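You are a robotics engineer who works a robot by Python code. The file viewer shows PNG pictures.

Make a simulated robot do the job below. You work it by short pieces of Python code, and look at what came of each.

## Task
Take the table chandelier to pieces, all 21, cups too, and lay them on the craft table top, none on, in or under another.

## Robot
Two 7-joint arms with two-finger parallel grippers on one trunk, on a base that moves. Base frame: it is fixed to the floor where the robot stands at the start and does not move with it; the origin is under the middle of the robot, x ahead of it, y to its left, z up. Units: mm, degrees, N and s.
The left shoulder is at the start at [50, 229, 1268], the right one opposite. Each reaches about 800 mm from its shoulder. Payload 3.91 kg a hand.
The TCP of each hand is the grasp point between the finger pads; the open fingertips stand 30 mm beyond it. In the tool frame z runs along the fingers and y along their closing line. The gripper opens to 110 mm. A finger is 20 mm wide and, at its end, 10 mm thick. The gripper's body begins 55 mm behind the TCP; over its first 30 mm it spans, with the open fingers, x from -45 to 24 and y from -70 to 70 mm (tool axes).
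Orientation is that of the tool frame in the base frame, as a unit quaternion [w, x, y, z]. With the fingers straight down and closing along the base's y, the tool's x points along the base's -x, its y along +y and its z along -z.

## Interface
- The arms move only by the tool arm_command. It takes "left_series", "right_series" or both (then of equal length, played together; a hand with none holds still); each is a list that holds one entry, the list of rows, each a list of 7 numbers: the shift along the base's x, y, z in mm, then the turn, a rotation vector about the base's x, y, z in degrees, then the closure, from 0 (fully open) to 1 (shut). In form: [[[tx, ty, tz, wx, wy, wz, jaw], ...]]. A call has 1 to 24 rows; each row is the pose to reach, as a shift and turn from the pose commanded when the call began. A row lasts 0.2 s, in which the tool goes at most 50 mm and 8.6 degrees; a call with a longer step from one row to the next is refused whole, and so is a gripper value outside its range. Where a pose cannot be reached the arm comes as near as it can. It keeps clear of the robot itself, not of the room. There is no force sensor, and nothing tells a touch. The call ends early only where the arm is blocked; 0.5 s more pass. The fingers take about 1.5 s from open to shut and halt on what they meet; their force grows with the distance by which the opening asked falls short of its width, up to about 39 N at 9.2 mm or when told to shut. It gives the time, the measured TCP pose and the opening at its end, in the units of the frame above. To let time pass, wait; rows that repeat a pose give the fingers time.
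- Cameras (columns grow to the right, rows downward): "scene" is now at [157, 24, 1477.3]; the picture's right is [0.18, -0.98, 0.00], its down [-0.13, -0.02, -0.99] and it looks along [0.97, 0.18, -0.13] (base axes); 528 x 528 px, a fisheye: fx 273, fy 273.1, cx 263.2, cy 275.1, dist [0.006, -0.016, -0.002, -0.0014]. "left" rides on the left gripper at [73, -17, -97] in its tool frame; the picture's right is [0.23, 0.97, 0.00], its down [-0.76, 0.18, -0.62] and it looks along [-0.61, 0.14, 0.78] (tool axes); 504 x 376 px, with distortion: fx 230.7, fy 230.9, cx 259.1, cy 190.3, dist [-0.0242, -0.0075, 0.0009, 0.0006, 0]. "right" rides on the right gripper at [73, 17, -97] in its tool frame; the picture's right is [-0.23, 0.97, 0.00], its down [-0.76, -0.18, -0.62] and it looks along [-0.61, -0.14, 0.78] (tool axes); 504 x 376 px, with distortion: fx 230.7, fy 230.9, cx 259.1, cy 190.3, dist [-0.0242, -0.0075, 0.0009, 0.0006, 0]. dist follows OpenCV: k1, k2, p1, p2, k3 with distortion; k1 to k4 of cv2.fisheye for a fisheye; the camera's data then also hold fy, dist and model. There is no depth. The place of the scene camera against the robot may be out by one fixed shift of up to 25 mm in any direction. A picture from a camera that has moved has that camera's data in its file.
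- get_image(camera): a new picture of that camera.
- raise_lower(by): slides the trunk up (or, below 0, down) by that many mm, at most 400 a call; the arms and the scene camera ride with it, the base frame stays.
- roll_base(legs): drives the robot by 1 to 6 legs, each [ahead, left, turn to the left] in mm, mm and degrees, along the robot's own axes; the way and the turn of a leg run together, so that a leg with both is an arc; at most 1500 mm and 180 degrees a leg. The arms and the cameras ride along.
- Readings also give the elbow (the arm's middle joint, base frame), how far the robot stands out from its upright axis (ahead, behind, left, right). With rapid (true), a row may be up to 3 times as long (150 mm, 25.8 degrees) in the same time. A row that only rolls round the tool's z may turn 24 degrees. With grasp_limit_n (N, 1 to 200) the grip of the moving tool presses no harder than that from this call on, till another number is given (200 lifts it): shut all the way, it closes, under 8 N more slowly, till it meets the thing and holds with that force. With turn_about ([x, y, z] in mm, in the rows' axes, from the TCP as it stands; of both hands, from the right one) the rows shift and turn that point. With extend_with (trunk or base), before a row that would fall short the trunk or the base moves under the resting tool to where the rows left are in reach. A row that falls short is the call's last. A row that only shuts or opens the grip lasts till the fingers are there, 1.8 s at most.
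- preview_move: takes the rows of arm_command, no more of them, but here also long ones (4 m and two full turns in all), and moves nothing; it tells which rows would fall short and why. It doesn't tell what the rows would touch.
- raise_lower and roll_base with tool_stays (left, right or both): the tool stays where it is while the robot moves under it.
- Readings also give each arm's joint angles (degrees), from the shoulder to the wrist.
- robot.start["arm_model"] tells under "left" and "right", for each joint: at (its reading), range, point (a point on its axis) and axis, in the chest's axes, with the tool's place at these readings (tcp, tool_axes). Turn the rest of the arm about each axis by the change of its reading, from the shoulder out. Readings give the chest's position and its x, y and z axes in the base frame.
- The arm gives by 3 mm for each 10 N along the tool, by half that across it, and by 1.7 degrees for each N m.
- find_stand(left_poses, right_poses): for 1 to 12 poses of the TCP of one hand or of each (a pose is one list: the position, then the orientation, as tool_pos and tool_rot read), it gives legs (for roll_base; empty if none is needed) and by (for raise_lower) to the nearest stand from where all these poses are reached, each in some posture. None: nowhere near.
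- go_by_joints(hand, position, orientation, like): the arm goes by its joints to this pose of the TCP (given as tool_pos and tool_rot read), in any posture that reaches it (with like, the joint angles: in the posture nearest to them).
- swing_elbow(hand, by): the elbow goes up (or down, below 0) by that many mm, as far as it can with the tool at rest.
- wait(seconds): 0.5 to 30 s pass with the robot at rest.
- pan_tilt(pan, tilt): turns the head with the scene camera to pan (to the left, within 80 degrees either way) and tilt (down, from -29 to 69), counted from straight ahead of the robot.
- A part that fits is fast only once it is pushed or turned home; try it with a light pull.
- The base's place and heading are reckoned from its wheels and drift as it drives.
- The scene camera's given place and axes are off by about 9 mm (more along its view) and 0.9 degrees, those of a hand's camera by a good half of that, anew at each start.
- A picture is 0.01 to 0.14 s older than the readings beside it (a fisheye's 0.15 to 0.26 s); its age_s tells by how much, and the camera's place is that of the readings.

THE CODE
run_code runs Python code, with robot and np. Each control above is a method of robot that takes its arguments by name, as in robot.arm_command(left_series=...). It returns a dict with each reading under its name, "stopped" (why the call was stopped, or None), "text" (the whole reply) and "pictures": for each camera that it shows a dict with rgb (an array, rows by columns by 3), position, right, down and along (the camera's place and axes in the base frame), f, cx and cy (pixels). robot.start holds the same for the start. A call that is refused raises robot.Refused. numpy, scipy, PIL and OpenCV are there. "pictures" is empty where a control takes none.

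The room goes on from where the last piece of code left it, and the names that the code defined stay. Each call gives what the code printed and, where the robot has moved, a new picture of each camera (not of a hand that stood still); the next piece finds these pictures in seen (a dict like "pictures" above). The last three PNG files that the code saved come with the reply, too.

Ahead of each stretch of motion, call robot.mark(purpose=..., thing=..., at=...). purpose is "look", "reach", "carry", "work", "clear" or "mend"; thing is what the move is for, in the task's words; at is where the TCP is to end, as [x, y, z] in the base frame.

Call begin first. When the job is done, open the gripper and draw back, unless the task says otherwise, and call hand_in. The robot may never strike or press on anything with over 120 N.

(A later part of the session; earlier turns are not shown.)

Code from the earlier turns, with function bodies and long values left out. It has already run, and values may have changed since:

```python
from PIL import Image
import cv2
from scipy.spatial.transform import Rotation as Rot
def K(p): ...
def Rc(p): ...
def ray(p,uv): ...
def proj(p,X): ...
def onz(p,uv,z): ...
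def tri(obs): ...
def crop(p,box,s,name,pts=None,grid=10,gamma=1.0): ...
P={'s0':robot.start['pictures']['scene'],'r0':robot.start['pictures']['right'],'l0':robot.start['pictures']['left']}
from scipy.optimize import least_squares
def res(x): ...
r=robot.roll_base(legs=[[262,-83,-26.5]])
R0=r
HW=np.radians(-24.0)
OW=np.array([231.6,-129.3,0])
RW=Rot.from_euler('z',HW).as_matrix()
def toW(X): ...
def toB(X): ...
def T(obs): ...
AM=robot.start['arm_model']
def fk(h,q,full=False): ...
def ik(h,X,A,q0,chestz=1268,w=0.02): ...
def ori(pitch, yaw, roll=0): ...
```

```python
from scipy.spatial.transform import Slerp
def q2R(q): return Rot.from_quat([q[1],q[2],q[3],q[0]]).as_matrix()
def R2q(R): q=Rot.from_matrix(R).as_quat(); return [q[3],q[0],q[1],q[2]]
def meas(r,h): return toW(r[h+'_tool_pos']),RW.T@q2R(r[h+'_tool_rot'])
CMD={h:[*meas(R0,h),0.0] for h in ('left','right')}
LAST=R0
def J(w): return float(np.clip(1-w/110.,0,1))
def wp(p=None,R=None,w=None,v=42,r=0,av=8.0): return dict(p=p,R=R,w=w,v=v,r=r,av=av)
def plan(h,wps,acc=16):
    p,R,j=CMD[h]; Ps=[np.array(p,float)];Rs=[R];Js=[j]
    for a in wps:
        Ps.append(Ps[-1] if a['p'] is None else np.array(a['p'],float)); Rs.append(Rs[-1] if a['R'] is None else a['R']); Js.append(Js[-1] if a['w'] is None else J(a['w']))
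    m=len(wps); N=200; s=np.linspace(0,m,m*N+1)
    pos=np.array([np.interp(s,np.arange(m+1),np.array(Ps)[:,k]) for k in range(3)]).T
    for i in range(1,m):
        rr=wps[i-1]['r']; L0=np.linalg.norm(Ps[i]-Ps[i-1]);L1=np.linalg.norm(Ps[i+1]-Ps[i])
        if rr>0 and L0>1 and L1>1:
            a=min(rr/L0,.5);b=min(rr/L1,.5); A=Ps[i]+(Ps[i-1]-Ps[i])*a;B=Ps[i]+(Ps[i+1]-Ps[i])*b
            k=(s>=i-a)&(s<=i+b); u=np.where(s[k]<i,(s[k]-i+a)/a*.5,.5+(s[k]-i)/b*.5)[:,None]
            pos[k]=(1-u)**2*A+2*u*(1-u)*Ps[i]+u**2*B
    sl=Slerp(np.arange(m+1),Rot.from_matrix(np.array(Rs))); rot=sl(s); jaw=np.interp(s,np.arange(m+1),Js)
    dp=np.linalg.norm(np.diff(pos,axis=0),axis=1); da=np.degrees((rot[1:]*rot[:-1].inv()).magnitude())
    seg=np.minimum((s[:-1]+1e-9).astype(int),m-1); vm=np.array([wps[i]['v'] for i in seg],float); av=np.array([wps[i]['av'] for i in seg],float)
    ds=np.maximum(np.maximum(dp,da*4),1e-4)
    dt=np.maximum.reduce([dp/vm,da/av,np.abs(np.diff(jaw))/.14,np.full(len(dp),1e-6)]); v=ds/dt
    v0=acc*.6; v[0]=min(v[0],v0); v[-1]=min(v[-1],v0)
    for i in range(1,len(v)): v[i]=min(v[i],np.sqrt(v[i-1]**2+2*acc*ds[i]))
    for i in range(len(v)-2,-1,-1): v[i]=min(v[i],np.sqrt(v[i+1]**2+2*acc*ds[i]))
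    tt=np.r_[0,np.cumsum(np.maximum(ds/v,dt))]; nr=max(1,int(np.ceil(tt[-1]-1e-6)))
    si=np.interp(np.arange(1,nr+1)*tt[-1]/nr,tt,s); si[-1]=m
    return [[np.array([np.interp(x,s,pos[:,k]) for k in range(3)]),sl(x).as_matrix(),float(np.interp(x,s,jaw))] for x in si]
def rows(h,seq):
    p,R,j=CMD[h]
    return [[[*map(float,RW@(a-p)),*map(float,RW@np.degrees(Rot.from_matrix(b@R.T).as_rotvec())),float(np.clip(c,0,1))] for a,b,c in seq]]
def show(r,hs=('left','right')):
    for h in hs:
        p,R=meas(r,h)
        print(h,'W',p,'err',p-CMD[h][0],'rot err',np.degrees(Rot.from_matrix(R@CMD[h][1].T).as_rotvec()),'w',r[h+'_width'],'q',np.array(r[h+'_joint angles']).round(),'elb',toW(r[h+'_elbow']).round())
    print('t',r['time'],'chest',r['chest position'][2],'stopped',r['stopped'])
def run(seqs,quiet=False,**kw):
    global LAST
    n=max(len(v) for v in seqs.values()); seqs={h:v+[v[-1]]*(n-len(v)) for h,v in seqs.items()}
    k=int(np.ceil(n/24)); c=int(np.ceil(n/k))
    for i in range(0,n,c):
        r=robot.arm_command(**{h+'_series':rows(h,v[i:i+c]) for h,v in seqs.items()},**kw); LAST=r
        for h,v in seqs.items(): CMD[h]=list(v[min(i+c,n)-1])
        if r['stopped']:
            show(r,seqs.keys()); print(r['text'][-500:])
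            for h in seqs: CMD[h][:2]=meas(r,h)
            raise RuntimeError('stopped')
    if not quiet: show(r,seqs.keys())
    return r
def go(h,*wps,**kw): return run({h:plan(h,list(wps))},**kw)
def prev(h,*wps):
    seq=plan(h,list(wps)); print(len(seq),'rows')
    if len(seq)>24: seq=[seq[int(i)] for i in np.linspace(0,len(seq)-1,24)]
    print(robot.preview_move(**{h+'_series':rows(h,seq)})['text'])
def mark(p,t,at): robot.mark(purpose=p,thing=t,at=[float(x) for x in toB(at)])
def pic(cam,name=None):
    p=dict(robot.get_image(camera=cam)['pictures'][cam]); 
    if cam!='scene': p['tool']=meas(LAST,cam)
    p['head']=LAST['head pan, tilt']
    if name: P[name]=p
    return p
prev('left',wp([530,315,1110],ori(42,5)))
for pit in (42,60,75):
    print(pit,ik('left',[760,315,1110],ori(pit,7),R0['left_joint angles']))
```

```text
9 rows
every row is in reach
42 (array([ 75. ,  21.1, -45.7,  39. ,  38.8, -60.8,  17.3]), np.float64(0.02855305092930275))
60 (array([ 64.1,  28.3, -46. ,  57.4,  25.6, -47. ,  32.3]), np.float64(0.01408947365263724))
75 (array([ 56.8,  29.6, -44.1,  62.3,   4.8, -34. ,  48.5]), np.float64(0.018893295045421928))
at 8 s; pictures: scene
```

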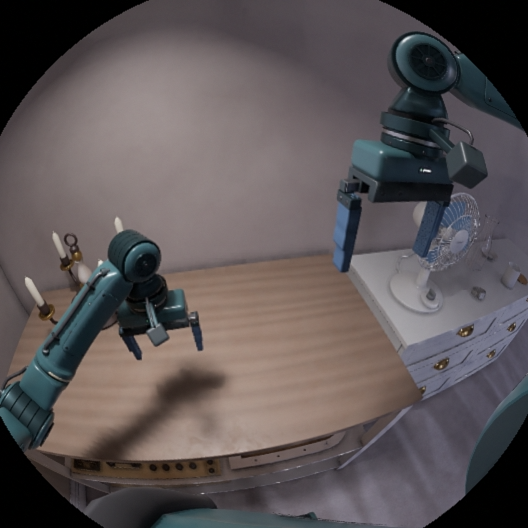

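```python
mark('reach','table chandelier',[540,315,1110])
go('left',wp([540,315,1110],ori(42,3)))
LAST=robot.pan_tilt(pan=12,tilt=36)
pic('left','l3');pic('scene','s3')
crop(P['l3'],(120,40,420,290),4,'a.png',grid=20)
```

```text
left W [ 541.7  313.  1109.7] err [ 1.7 -2.  -0.3] rot err [ 0.2  0.2 -0.2] w 110.2 q [ 51.  60. -45. 112.  47. -76.  45.] elb [ 190.  490. 1175.]
t 10.0 chest 1268.2 stopped None
at 11 s; pictures: scene, left, a.png
```

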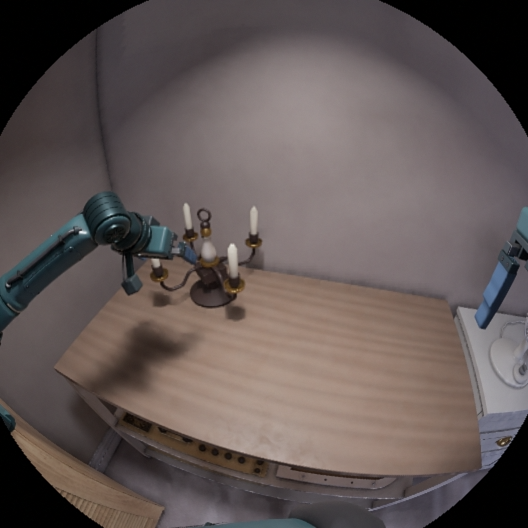

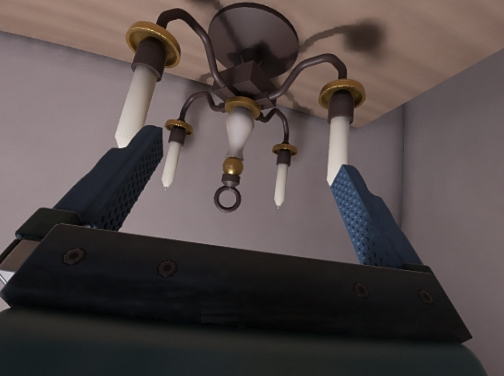

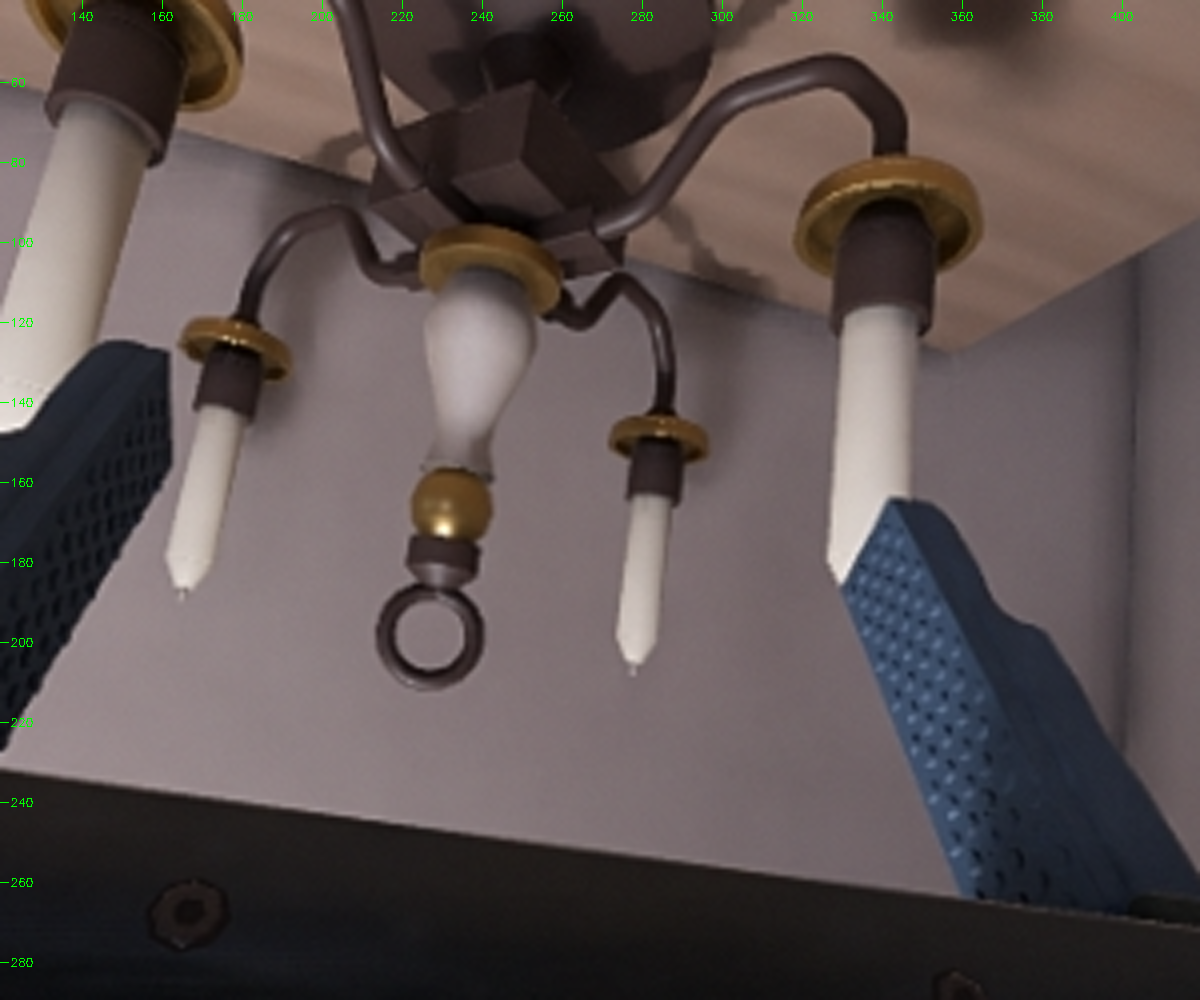

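```python
def upright(p,X,half,name,ppm=4,gamma=0.8,pts=None,grid=10):
    # rectified view of a vertical plane through X (W frame) facing the camera; half=(halfwidth, down, up) mm
    C=toW(p['position']); X=np.array(X,float); d=X-C; d[2]=0; d/=np.linalg.norm(d); rt=np.array([d[1],-d[0],0])
    us=np.arange(-half[0],half[0],1/ppm); vs=np.arange(half[2],-half[1],-1/ppm)
    G=X+us[None,:,None]*rt+vs[:,None,None]*np.array([0,0,1.])
    uv=proj(p,toB(G.reshape(-1,3))).reshape(len(vs),len(us),2).astype(np.float32)
    im=cv2.remap(p['rgb'],uv[...,0],uv[...,1],cv2.INTER_CUBIC); im=np.ascontiguousarray((255*(im/255.)**gamma).astype(np.uint8))
    for u in range(-(half[0]//grid)*grid,half[0],grid):
        x=int((u+half[0])*ppm); cv2.line(im,(x,0),(x,8),(0,255,0),1); cv2.putText(im,str(u),(x-10,20),0,.35,(0,255,0),1)
    for z in range(int(np.ceil((X[2]-half[1])/grid))*grid,int(X[2]+half[2]),grid):
        y=int((X[2]+half[2]-z)*ppm); cv2.line(im,(0,y),(8,y),(0,255,0),1); cv2.putText(im,str(z),(10,y+4),0,.35,(0,255,0),1)
    if name: Image.fromarray(im).save(name)
    return im
print('screen foot',toW(onz(P['s3'],(165,511),0)),toW(onz(P['l0'],(300,58),0)),toW(onz(P['r0'],(367,40),0)),toW(onz(P['s1'],(183,458),0)))
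crop(P['s3'],(0,330,200,528),5,'a.png',grid=20)
crop(P['s3'],(140,190,280,330),7,'b.png',grid=10)
crop(P['l3'],(190,0,320,130),8,'c.png',grid=10,gamma=.6)
```

```text
screen foot [ 96.7 488.    0. ] [100.6 460.3   0. ] [ 84.6 480.8   0. ] [123.6 501.1   0. ]
at 11 s; pictures: a.png, b.png, c.png
```

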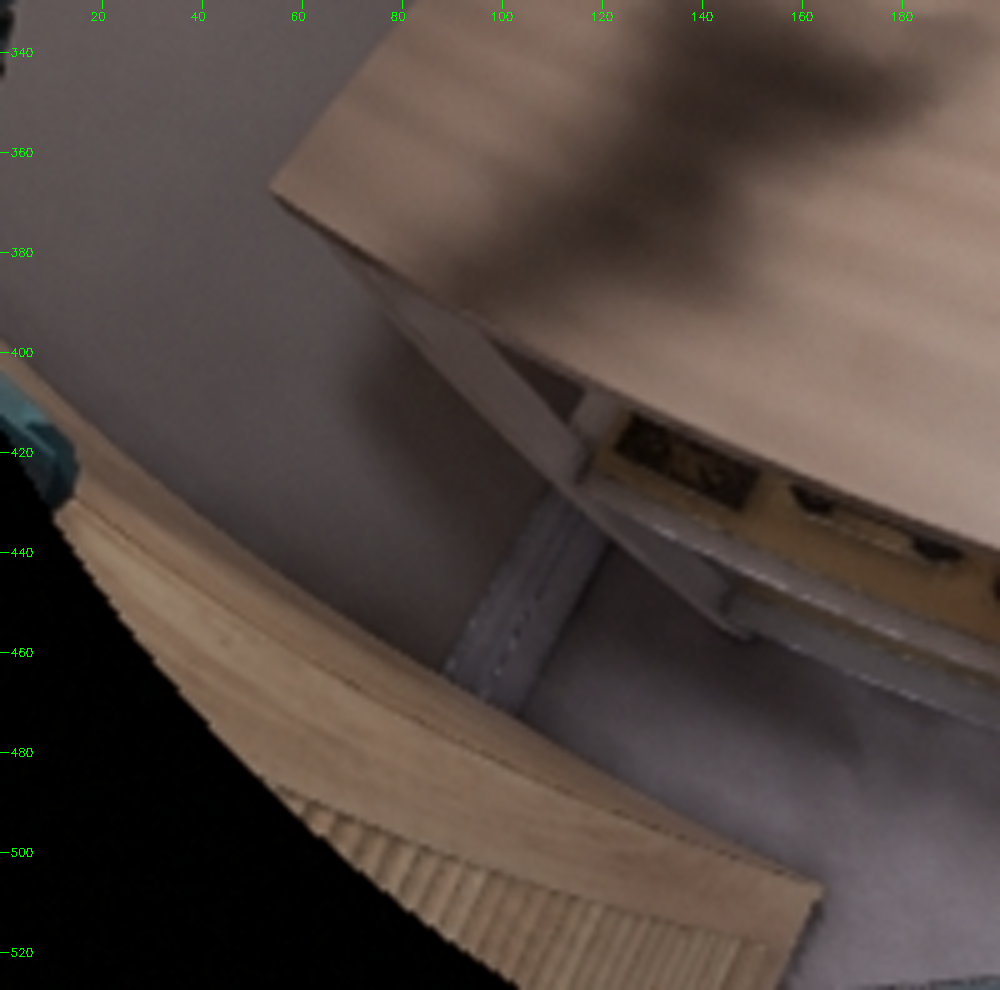

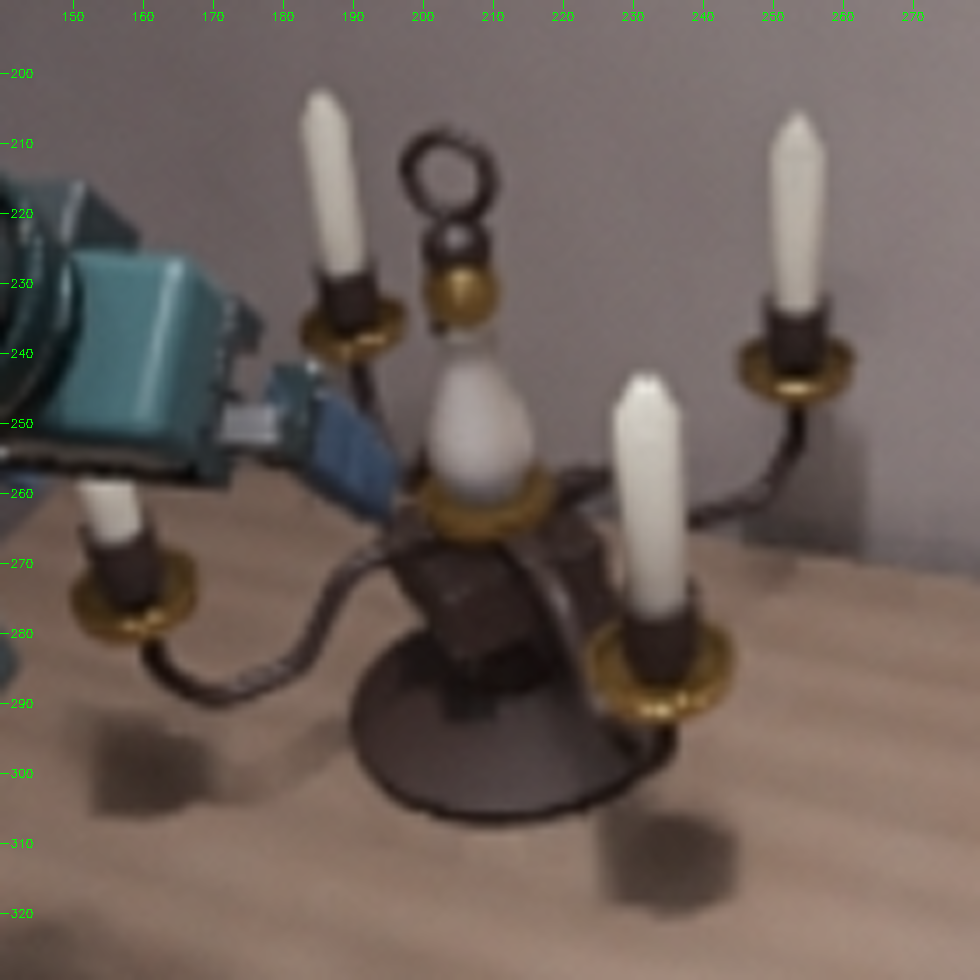

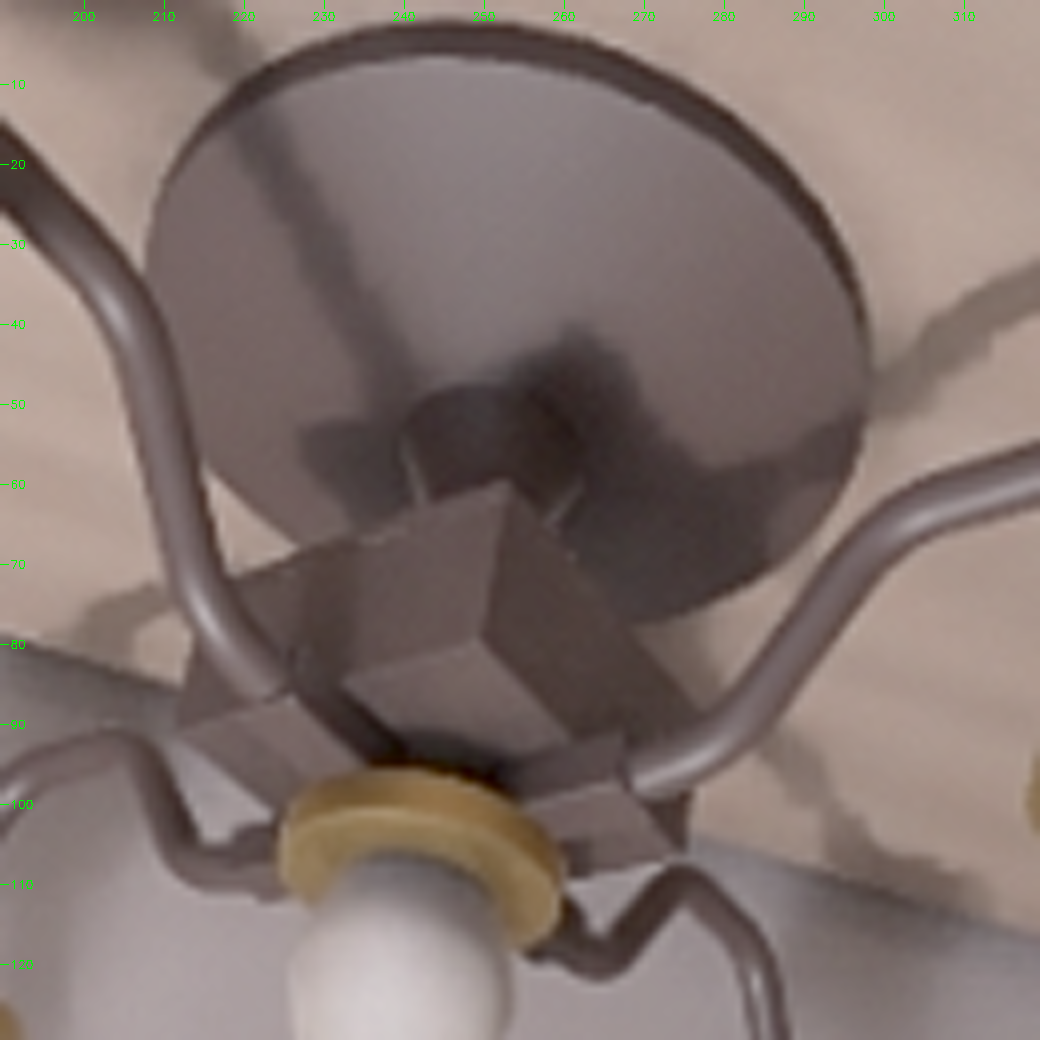

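```python
for k,h in (('l3','left'),('r2','right')):
    p=P[k]; X,R=meas(LAST,h)
    pts=np.array([[sx*10,sy*55.1,z] for sy in(-1,1) for sx in (-1,1) for z in (30,15,0,-15,-30)])
    uv=proj(p,toB(X+pts@R.T)); print(k,uv[::5])
    print('cam in tool',(toW(p['position'])-X)@R, np.round(Rc(p)@RW@R,4).tolist())
    crop(p,(80,90,430,280),3.6,k+'.png',pts=uv,grid=20,gamma=.6)
```

```text
l3 [[170.9 155.9]
 [170.8 126.9]
 [331.6 186.7]
 [344.3 163.1]]
cam in tool [ 75.  -17.4 -98.2] [[0.2267, 0.974, -0.0022], [-0.7612, 0.1757, -0.6243], [-0.6076, 0.1432, 0.7812]]
r2 [[182.6 183.5]
 [169.5 159.3]
 [345.3 152. ]
 [345.3 122.2]]
cam in tool [ 71.8  18.1 -97.9] [[-0.2238, 0.9746, -0.0014], [-0.761, -0.1757, -0.6245], [-0.6089, -0.1387, 0.781]]
at 11 s; pictures: l3.png, r2.png
```

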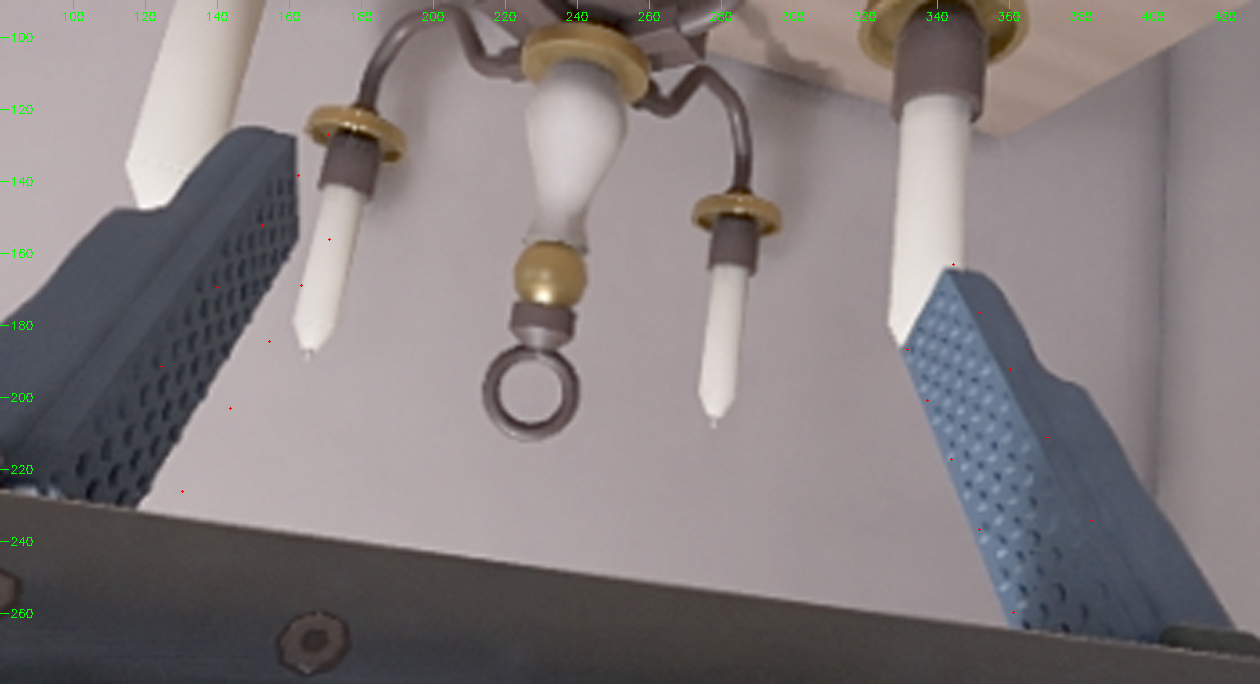

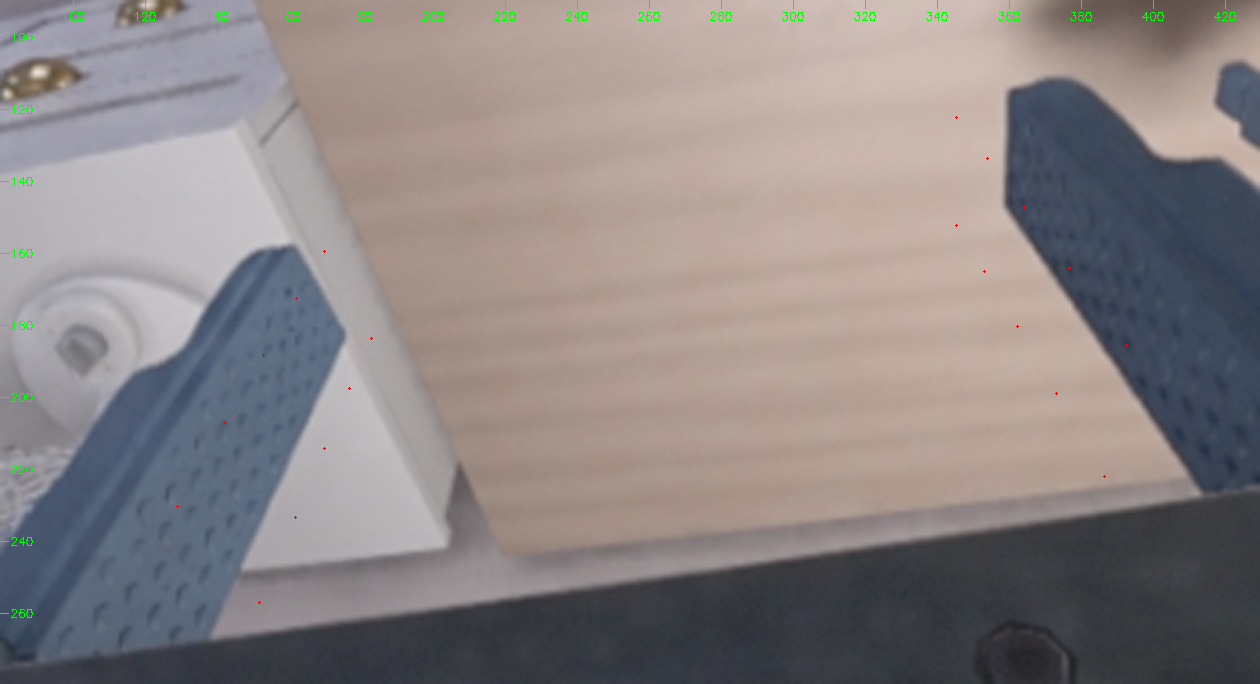

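```python
g=robot.get_image(camera='left'); print(g['text']); print(toW(g['pictures']['left']['position']), toW(P['l3']['position']),toW(seen['left']['position']))
print(meas(LAST,'left'),LAST['robot x, y, heading'],LAST['chest position'])
print(CMD['left'][0]+CMD['left'][1]@np.array([73,-17,-97]))
pic('right','r3')
def mosaic(p,cs,h,s,name,gamma=.5):
    T_=[]
    for u,v in cs:
        u=int(u);v=int(v)
        im=cv2.getRectSubPix(p['rgb'],(2*h+1,2*h+1),(u,v)); im=(255*(im/255.)**gamma).astype(np.uint8)
        im=np.ascontiguousarray(cv2.resize(im,None,fx=s,fy=s,interpolation=cv2.INTER_CUBIC)); c=int((h+.5)*s)
        for k in range(-h,h+1,2):
            cv2.line(im,(c+k*s,0),(c+k*s,4 if k else 12),(0,255,0),1); cv2.line(im,(0,c+k*s),(4 if k else 12,c+k*s),(0,255,0),1)
        cv2.circle(im,(c,c),1,(255,0,0),-1); cv2.putText(im,f'{u},{v}',(14,im.shape[0]-6),0,.45,(255,255,0),1); T_.append(im)
    while len(T_)%4: T_.append(T_[0]*0)
    Image.fromarray(np.vstack([np.hstack(T_[i:i+4]) for i in range(0,len(T_),4)])).save(name)
mosaic(P['l3'],[(161,127),(162,155),(342,164),(330,186),(74,256),(167,268),(360,290),(425,296),(118,231),(361,264),(57,224),(472,337)],14,10,'a.png')
mosaic(P['r2'],[(162,158),(175,182),(359,114),(358,146),(41,309),(116,302),(364,274),(488,256),(137,267),(413,226),(42,279),(0,335)],14,10,'b.png')
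```

```text
taken
[ 421.4  289.1 1132.5] [ 421.4  289.1 1132.5] [ 421.4  289.1 1132.5]
(array([ 541.7,  312.6, 1109.4]), array([[-0.7, -0. ,  0.7],
       [-0. ,  1. ,  0. ],
       [-0.7,  0. , -0.7]])) [230.1, -132.7, -24.0] [231.6, -129.3, 1268.2]
[ 421.9  291.8 1133.2]
at 11 s; pictures: a.png, b.png
```

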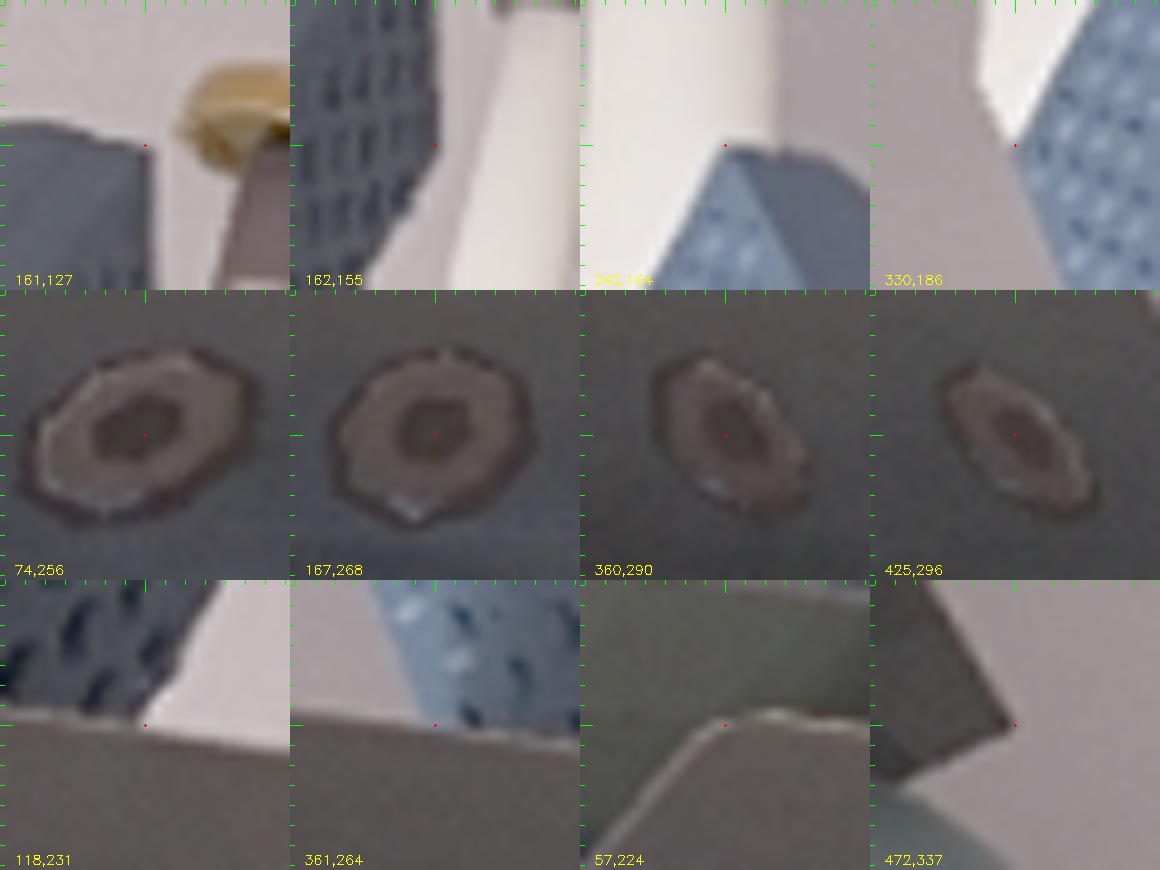

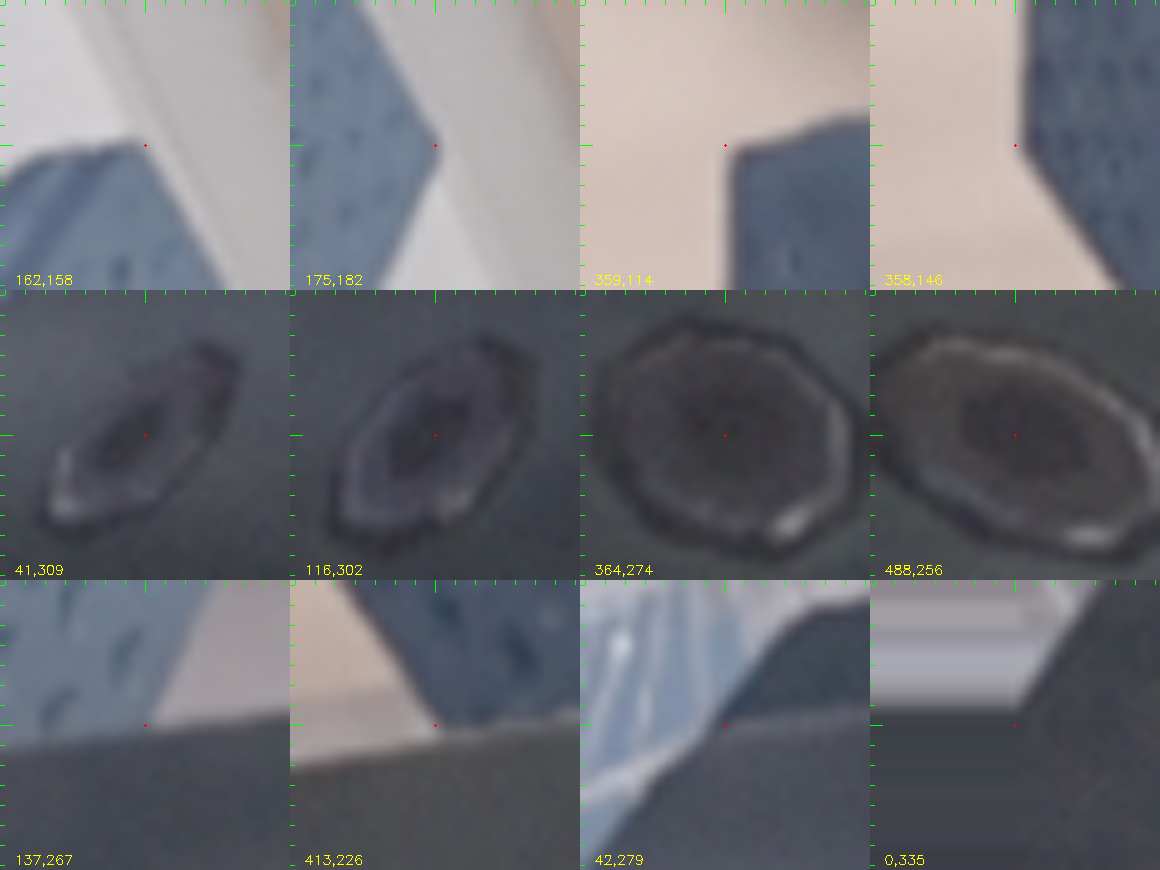

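```python
def orth(M): u,s,vt=np.linalg.svd(np.array(M,float)); return u@vt
NOM={'left':(np.array([73.2,-17.2,-97.2]),orth([[.2268,.9739,0],[-.761,.1772,-.624],[-.6077,.1415,.7814]])),
     'right':(np.array([73.2,17.2,-97.2]),orth([[-.2268,.9739,0],[-.761,-.1772,-.624],[-.6077,-.1415,.7814]]))}
CAL={'left':np.zeros(6),'right':np.zeros(6),'scene':np.zeros(9)}
def camof(k): return {'l':'left','r':'right','s':'scene'}[k[0]]
def corr(p,cam,cal=None,odo=None):
    c=(cal or CAL)[cam]; R=Rc(p); q=dict(p)
    pos=p['position']+R.T@c[:3]
    if cam=='scene': pos=pos+RW@c[6:9]
    R=Rot.from_rotvec(np.radians(c[3:6])).as_matrix().T@R
    if odo is not None:
        Q=Rot.from_euler('z',odo[2],degrees=True).as_matrix(); pos=Q@pos+[odo[0],odo[1],0]; R=R@Q.T
    q['position']=pos; q['right'],q['down'],q['along']=R; return q
def toolcam(h,cal=None):
    q=dict(P['l3' if h=='left' else 'r2']); q['position']=NOM[h][0]; q['right'],q['down'],q['along']=NOM[h][1]; return corr(q,h,cal)
GF={'left':dict(A=(161.8,127.4),B=(162.4,155.7),C=(341.8,164),D=(329.8,186.7),s=[(73.3,255.5),(166.8,267.3),(361.2,289.5),(426,296.1)],e=[(117,230.6),(360.4,264.4)]),
    'right':dict(A=(161.5,157.4),B=(175.7,182.5),C=(359.6,114.5),D=(358.6,146.5),s=[(39.7,309.3),(115.3,302.1),(364.5,273.7),(489,256.2)],e=[(137.7,267),(413.6,226.6)])}
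OBS={'ring':[('s0',(360,343.5)),('s1',(228.2,175.6)),('s2',(70,239)),('s3',(203.6,214.4)),('l3',(227,198.3))],
'BL':[('s0',(340,332.5)),('s1',(208.5,170)),('s2',(53,231)),('s3',(185.2,202.2)),('l3',(277.8,205.7))],
'BR':[('s0',(394.5,341)),('s1',(265,171)),('s2',(116.5,216)),('s3',(253.7,205.7)),('l3',(165.3,187))],
'FR':[('s0',(385,365)),('s1',(254.7,191.5)),('s2',(99,258.5)),('s3',(232,243))],
'ball':[('s0',(358.5,356)),('s1',(229,188.8)),('s2',(76,254.5)),('s3',(205.4,231.5)),('l3',(232.5,166))],
'cornerFR':[('r0',(52.5,77)),('r2',(129.3,41.5)),('s1',(466.5,366)),('s2',(421,396))],
'cornerFL':[('s0',(200,435)),('s3',(54,367))],
'cornerBL':[('s0',(297,370)),('s1',(173,218)),('l3',(358,127.5))],
'cornerBR':[('r2',(219.5,243.5)),('s3',(446,299))],
'shFR':[('s0',(369.7,422)),('s1',(253,254.5)),('l2',(312.5,237)),('s3',(235,313))],
'shFL':[('s0',(305.5,404.5)),('s1',(188.5,249)),('l2',(432,252)),('s3',(161,299.5)),('l3',(366,37))],
}
ONT=['cornerFR','cornerFL','cornerBL','cornerBR','shFR','shFL']
SIG={'shFR':2,'shFL':2,'cornerBL':1.5,'cornerBR':2}
# fingertip corners seen by the scene camera: (picture, hand, TCP pose, tool point, pixel)
KN=[]
def bundle(verbose=True):
    names=list(OBS); X0=[tri([(P[k],uv) for k,uv in OBS[n]])[0] for n in names]
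    x0=np.r_[CAL['left'],CAL['right'],CAL['scene'],0,0,0, 24,27,55,-68,30,10,55.1, 840,np.ravel(X0)]
    def f(x):
        cal={'left':x[:6],'right':x[6:12],'scene':x[12:21]}; odo=x[21:24]; xs,y1,y2,zs,zt,xw,yw=x[24:31]; zT=x[31]; X=x[32:].reshape(-1,3); o=[]
        o+=list(x[:6]/[4,4,7,.5,.5,.5])+list(x[6:12]/[4,4,7,.5,.5,.5])+list(x[12:21]/[6,6,10,.8,.8,.8,12,12,12])+list(odo/[4,4,.4])
        o+=[(xs-24)/3,(zt-30)/1.,(xw-10)/.5,(yw-55.1)/.4]
        for h in('left','right'):
            q=toolcam(h,cal); g=GF[h]
            pts=[[xw,-yw,zt],[-xw,-yw,zt],[xw,yw,zt],[-xw,yw,zt],[xs,-y2,zs],[xs,-y1,zs],[xs,y1,zs],[xs,y2,zs]]
            o+=list((proj(q,pts)-np.array([g['A'],g['B'],g['C'],g['D'],*g['s']])).ravel()/.5)
            for sy,e in zip((-1,1),g['e']):
                d=ray(q,e); a=np.array([-xw,sy*yw,0])-q['position']; nn=np.cross(a,[0,0,1]); o.append(230*d@nn/np.linalg.norm(nn)/1.0)
        C={}
        for i,n_ in enumerate(names):
            for k,uv in OBS[n_]:
                if k not in C: C[k]=corr(P[k],camof(k),cal,odo if k[1:] in('0','1') else None)
                o+=list((proj(C[k],X[i])-uv)/SIG.get(n_,.7))
            if n_ in ONT: o.append((X[i][2]-zT)/.5)
        for k,Xw,uv in KN:
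            if k not in C: C[k]=corr(P[k],camof(k),cal)
            o+=list((proj(C[k],toB(Xw))-uv)/1.)
        return np.array(o)
    s=least_squares(f,x0,loss='soft_l1',f_scale=2,x_scale='jac',max_nfev=40); x=s.x
    sd=np.sqrt(np.diag(np.linalg.inv(s.jac.T@s.jac)))
    CAL.update({'left':x[:6],'right':x[6:12],'scene':x[12:21]})
    out={n_:toW(x[32+3*i:35+3*i]) for i,n_ in enumerate(names)}
    if verbose:
        with np.printoptions(precision=2): print(CAL,'\nodo',x[21:24],'grip',x[24:31],'table',x[31],sd[31],'cost',s.cost,len(s.fun))
        for i,n_ in enumerate(names): print(n_,out[n_],sd[32+3*i:35+3*i])
        print('big',[(i,round(v,1)) for i,v in enumerate(s.fun) if abs(v)>2.5])
    return out,x[31]
PT,ZT=bundle()
def C_(k): return corr(P[k],camof(k))
tips=lambda X,R:[X+R@np.array([sx*10,sy*y,30]) for sy in(-1,1) for sx in (-1,1) for y in (55,65)]
pl=tips(*meas(R0,'left'));pr=tips(*meas(R0,'right'))
crop(C_('s2'),(110,300,230,380),9,'a.png',pts=proj(C_('s2'),toB(pl)),gamma=.7)
crop(C_('s2'),(320,210,450,290),9,'b.png',pts=proj(C_('s2'),toB(pr)),gamma=.7)
```

```text
{'left': array([ 2.17, -2.43,  2.5 , -0.4 ,  0.48,  0.39]), 'right': array([ 0.57,  1.02, 15.65, -0.13, -0.13, -0.  ]), 'scene': array([  2.84,   0.64,   8.99,  -0.55,   0.21,  -0.2 ,  -7.91,  -0.37, -24.15])} 
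odo [-0.44 -2.15  0.23] grip [ 22.94  25.    45.54 -63.34  29.7    9.4   55.27] table 811.0825904585444 4.653903778754831 cost 14.802951650485415 158
ring [ 766.5  316.2 1088.8] [5.4 1.9 1.8]
BL [ 883.9  432.1 1073.3] [9.  1.7 2.7]
BR [ 887.   205.6 1073.2] [5.  2.8 2.2]
FR [ 656.5  201.5 1075.9] [8.4 2.3 4.4]
ball [ 766.6  316.3 1038.5] [6.  2.  2.4]
cornerFR [ 270.5 -475.2  811. ] [2.5 2.8 4.7]
cornerFL [330.3 681.9 811.1] [5.9 4.7 4.7]
cornerBL [952.4 657.  811.1] [12.2  4.   4.7]
cornerBR [ 892.8 -508.3  811.1] [8.3 9.6 4.7]
shFR [700.6 222.1 811.1] [7.  2.9 4.7]
shFL [694.6 482.8 811.1] [6.4 2.9 4.7]
big []
at 11 s; pictures: a.png, b.png
```

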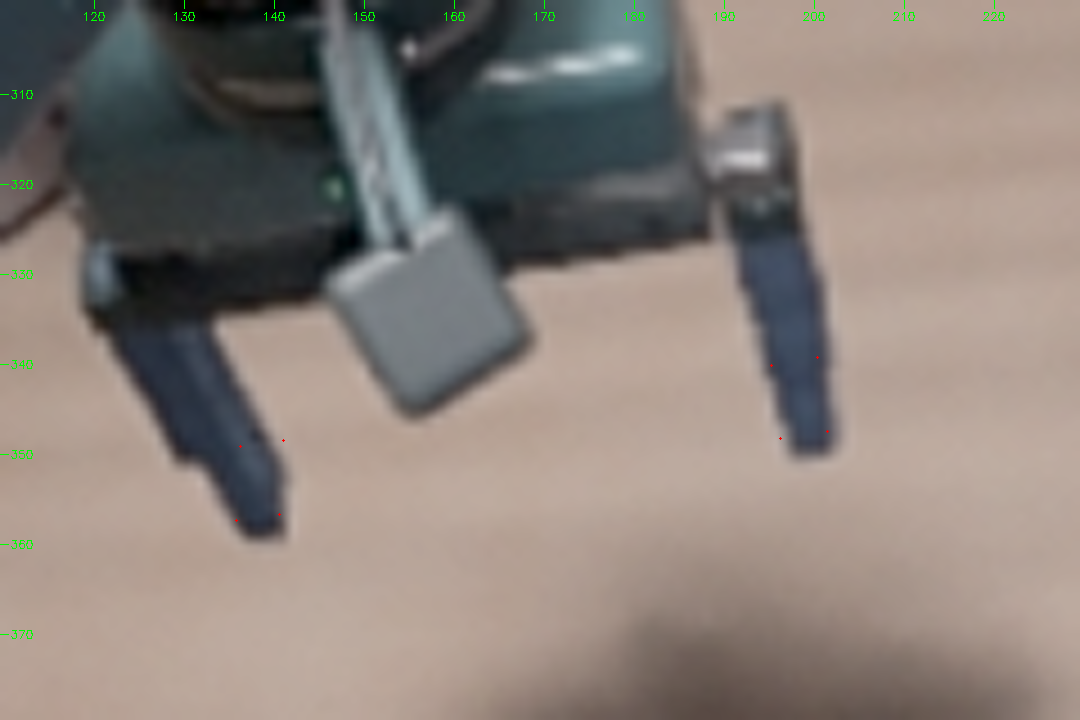

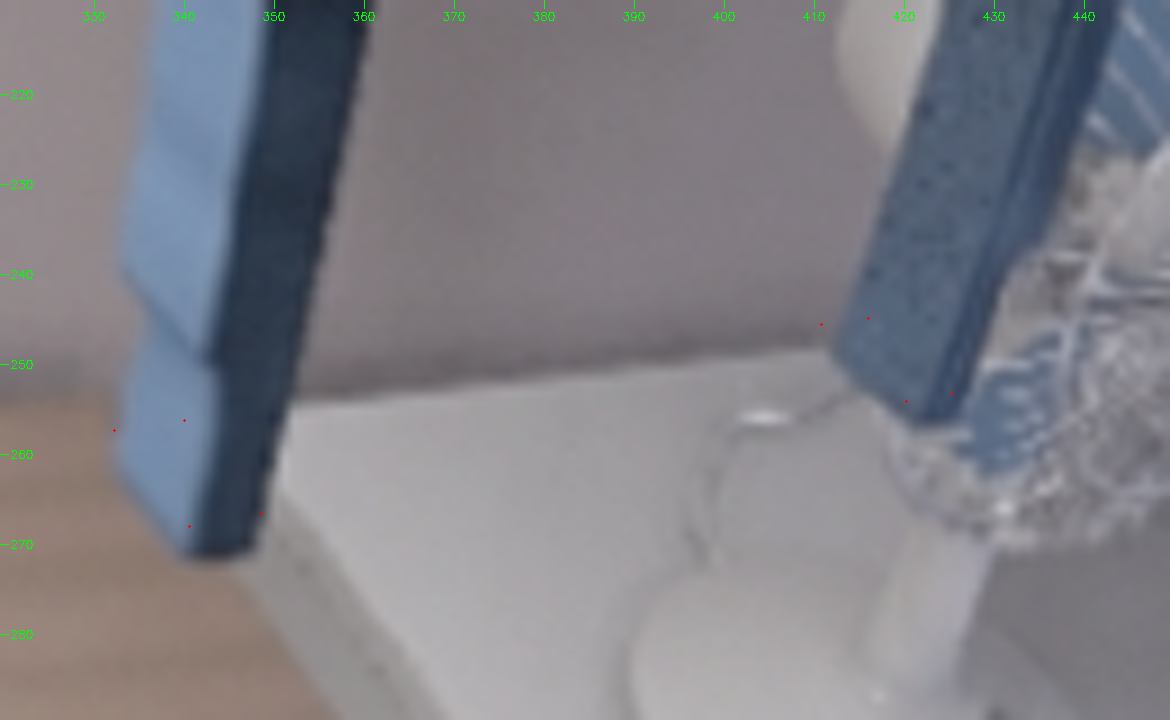

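```python
Xl,Rl=meas(R0,'left');Xr,Rr=meas(R0,'right')
KN=[('s2',Xl+Rl@[9.5,55.2,30],(141.2,359.5)),('s2',Xl+Rl@[9.5,-55.2,30],(197.3,350.4)),('s2',Xr+Rr@[9.5,55.2,30],(347.8,270.8)),('s2',Xr+Rr@[9.5,-55.2,30],(421.2,256.8)),('s2',Xr+Rr@[-9.5,-55.2,30],(411.8,249))]
PT,ZT=bundle()
c=PT['ring'].copy()
upright(C_('l3'),[c[0],c[1],960],(100,170,160),'a.png',ppm=3.5,gamma=.6)
upright(C_('l3'),[654,429,960],(70,90,130),'b.png',ppm=5,gamma=.6);
```

```text
{'left': array([ 2.18, -2.61,  2.07, -0.59,  0.47,  0.35]), 'right': array([ 0.56,  0.93, 15.23, -0.3 , -0.13,  0.02]), 'scene': array([  2.7 ,   0.27,  10.34,  -0.71,   0.2 ,  -0.16,  -5.33,  -0.94, -20.07])} 
odo [ 0.01 -3.    0.28] grip [ 23.11  25.07  45.66 -63.66  29.25   9.4   55.29] table 814.8875467582823 3.992364496985678 cost 17.86115822095827 168
ring [ 772.2  316.8 1089.3] [4.5 1.6 1.8]
BL [ 890.1  433.7 1073.7] [8.2 1.6 2.7]
BR [ 890.4  205.2 1074.4] [4.5 2.4 2.2]
FR [ 661.3  201.7 1077. ] [8.2 1.7 4.4]
ball [ 772.5  317.  1038.4] [5.1 1.7 2.3]
cornerFR [ 271.8 -473.5  814.8] [2.  2.8 4. ]
cornerFL [332.  680.6 814.9] [5.  4.3 4. ]
cornerBL [949.2 654.4 814.9] [11.5  3.8  4. ]
cornerBR [ 891.8 -507.2  814.9] [8.1 9.4 4. ]
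shFR [699.3 221.  814.9] [6.6 2.9 4. ]
shFL [692.9 480.7 814.9] [5.9 2.8 4. ]
big []
at 11 s; pictures: a.png, b.png
```

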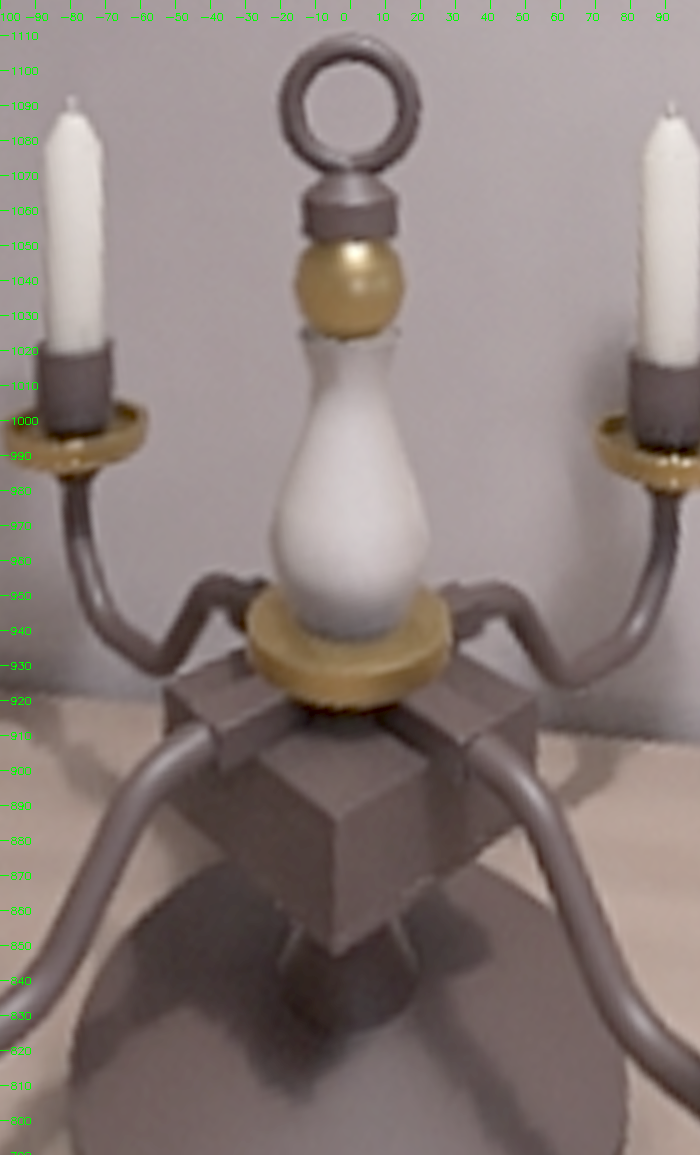

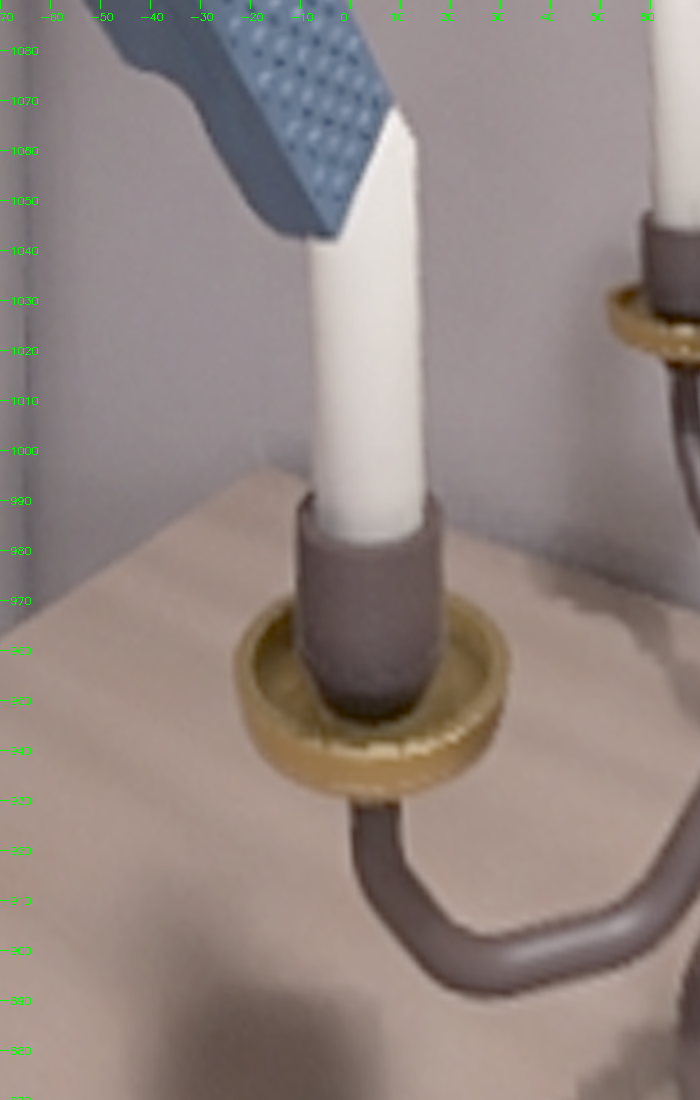

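```python
Rg=ori(50,3); zt=Rg[:,2]
mark('reach','ring finial of the chandelier',c-zt*62)
go('left',wp(c-zt*62,Rg,w=76))
pic('left','l4');pic('scene','s4')
crop(C_('l4'),(140,0,380,240),4.5,'a.png',grid=10,pts=proj(C_('l4'),toB([PT[k] for k in('ring','ball','BL','BR')])),gamma=.7)
```

```text
left W [ 722.3  313.7 1130.1] err [-2.4 -0.6  0.9] rot err [-0.1 -0.1  0.1] w 75.7 q [ 67.  34. -48.  66.  39. -60.  26.] elb [ 301.  388. 1175.]
t 13.4 chest 1268.2 stopped None
at 13 s; pictures: scene, left, a.png
```

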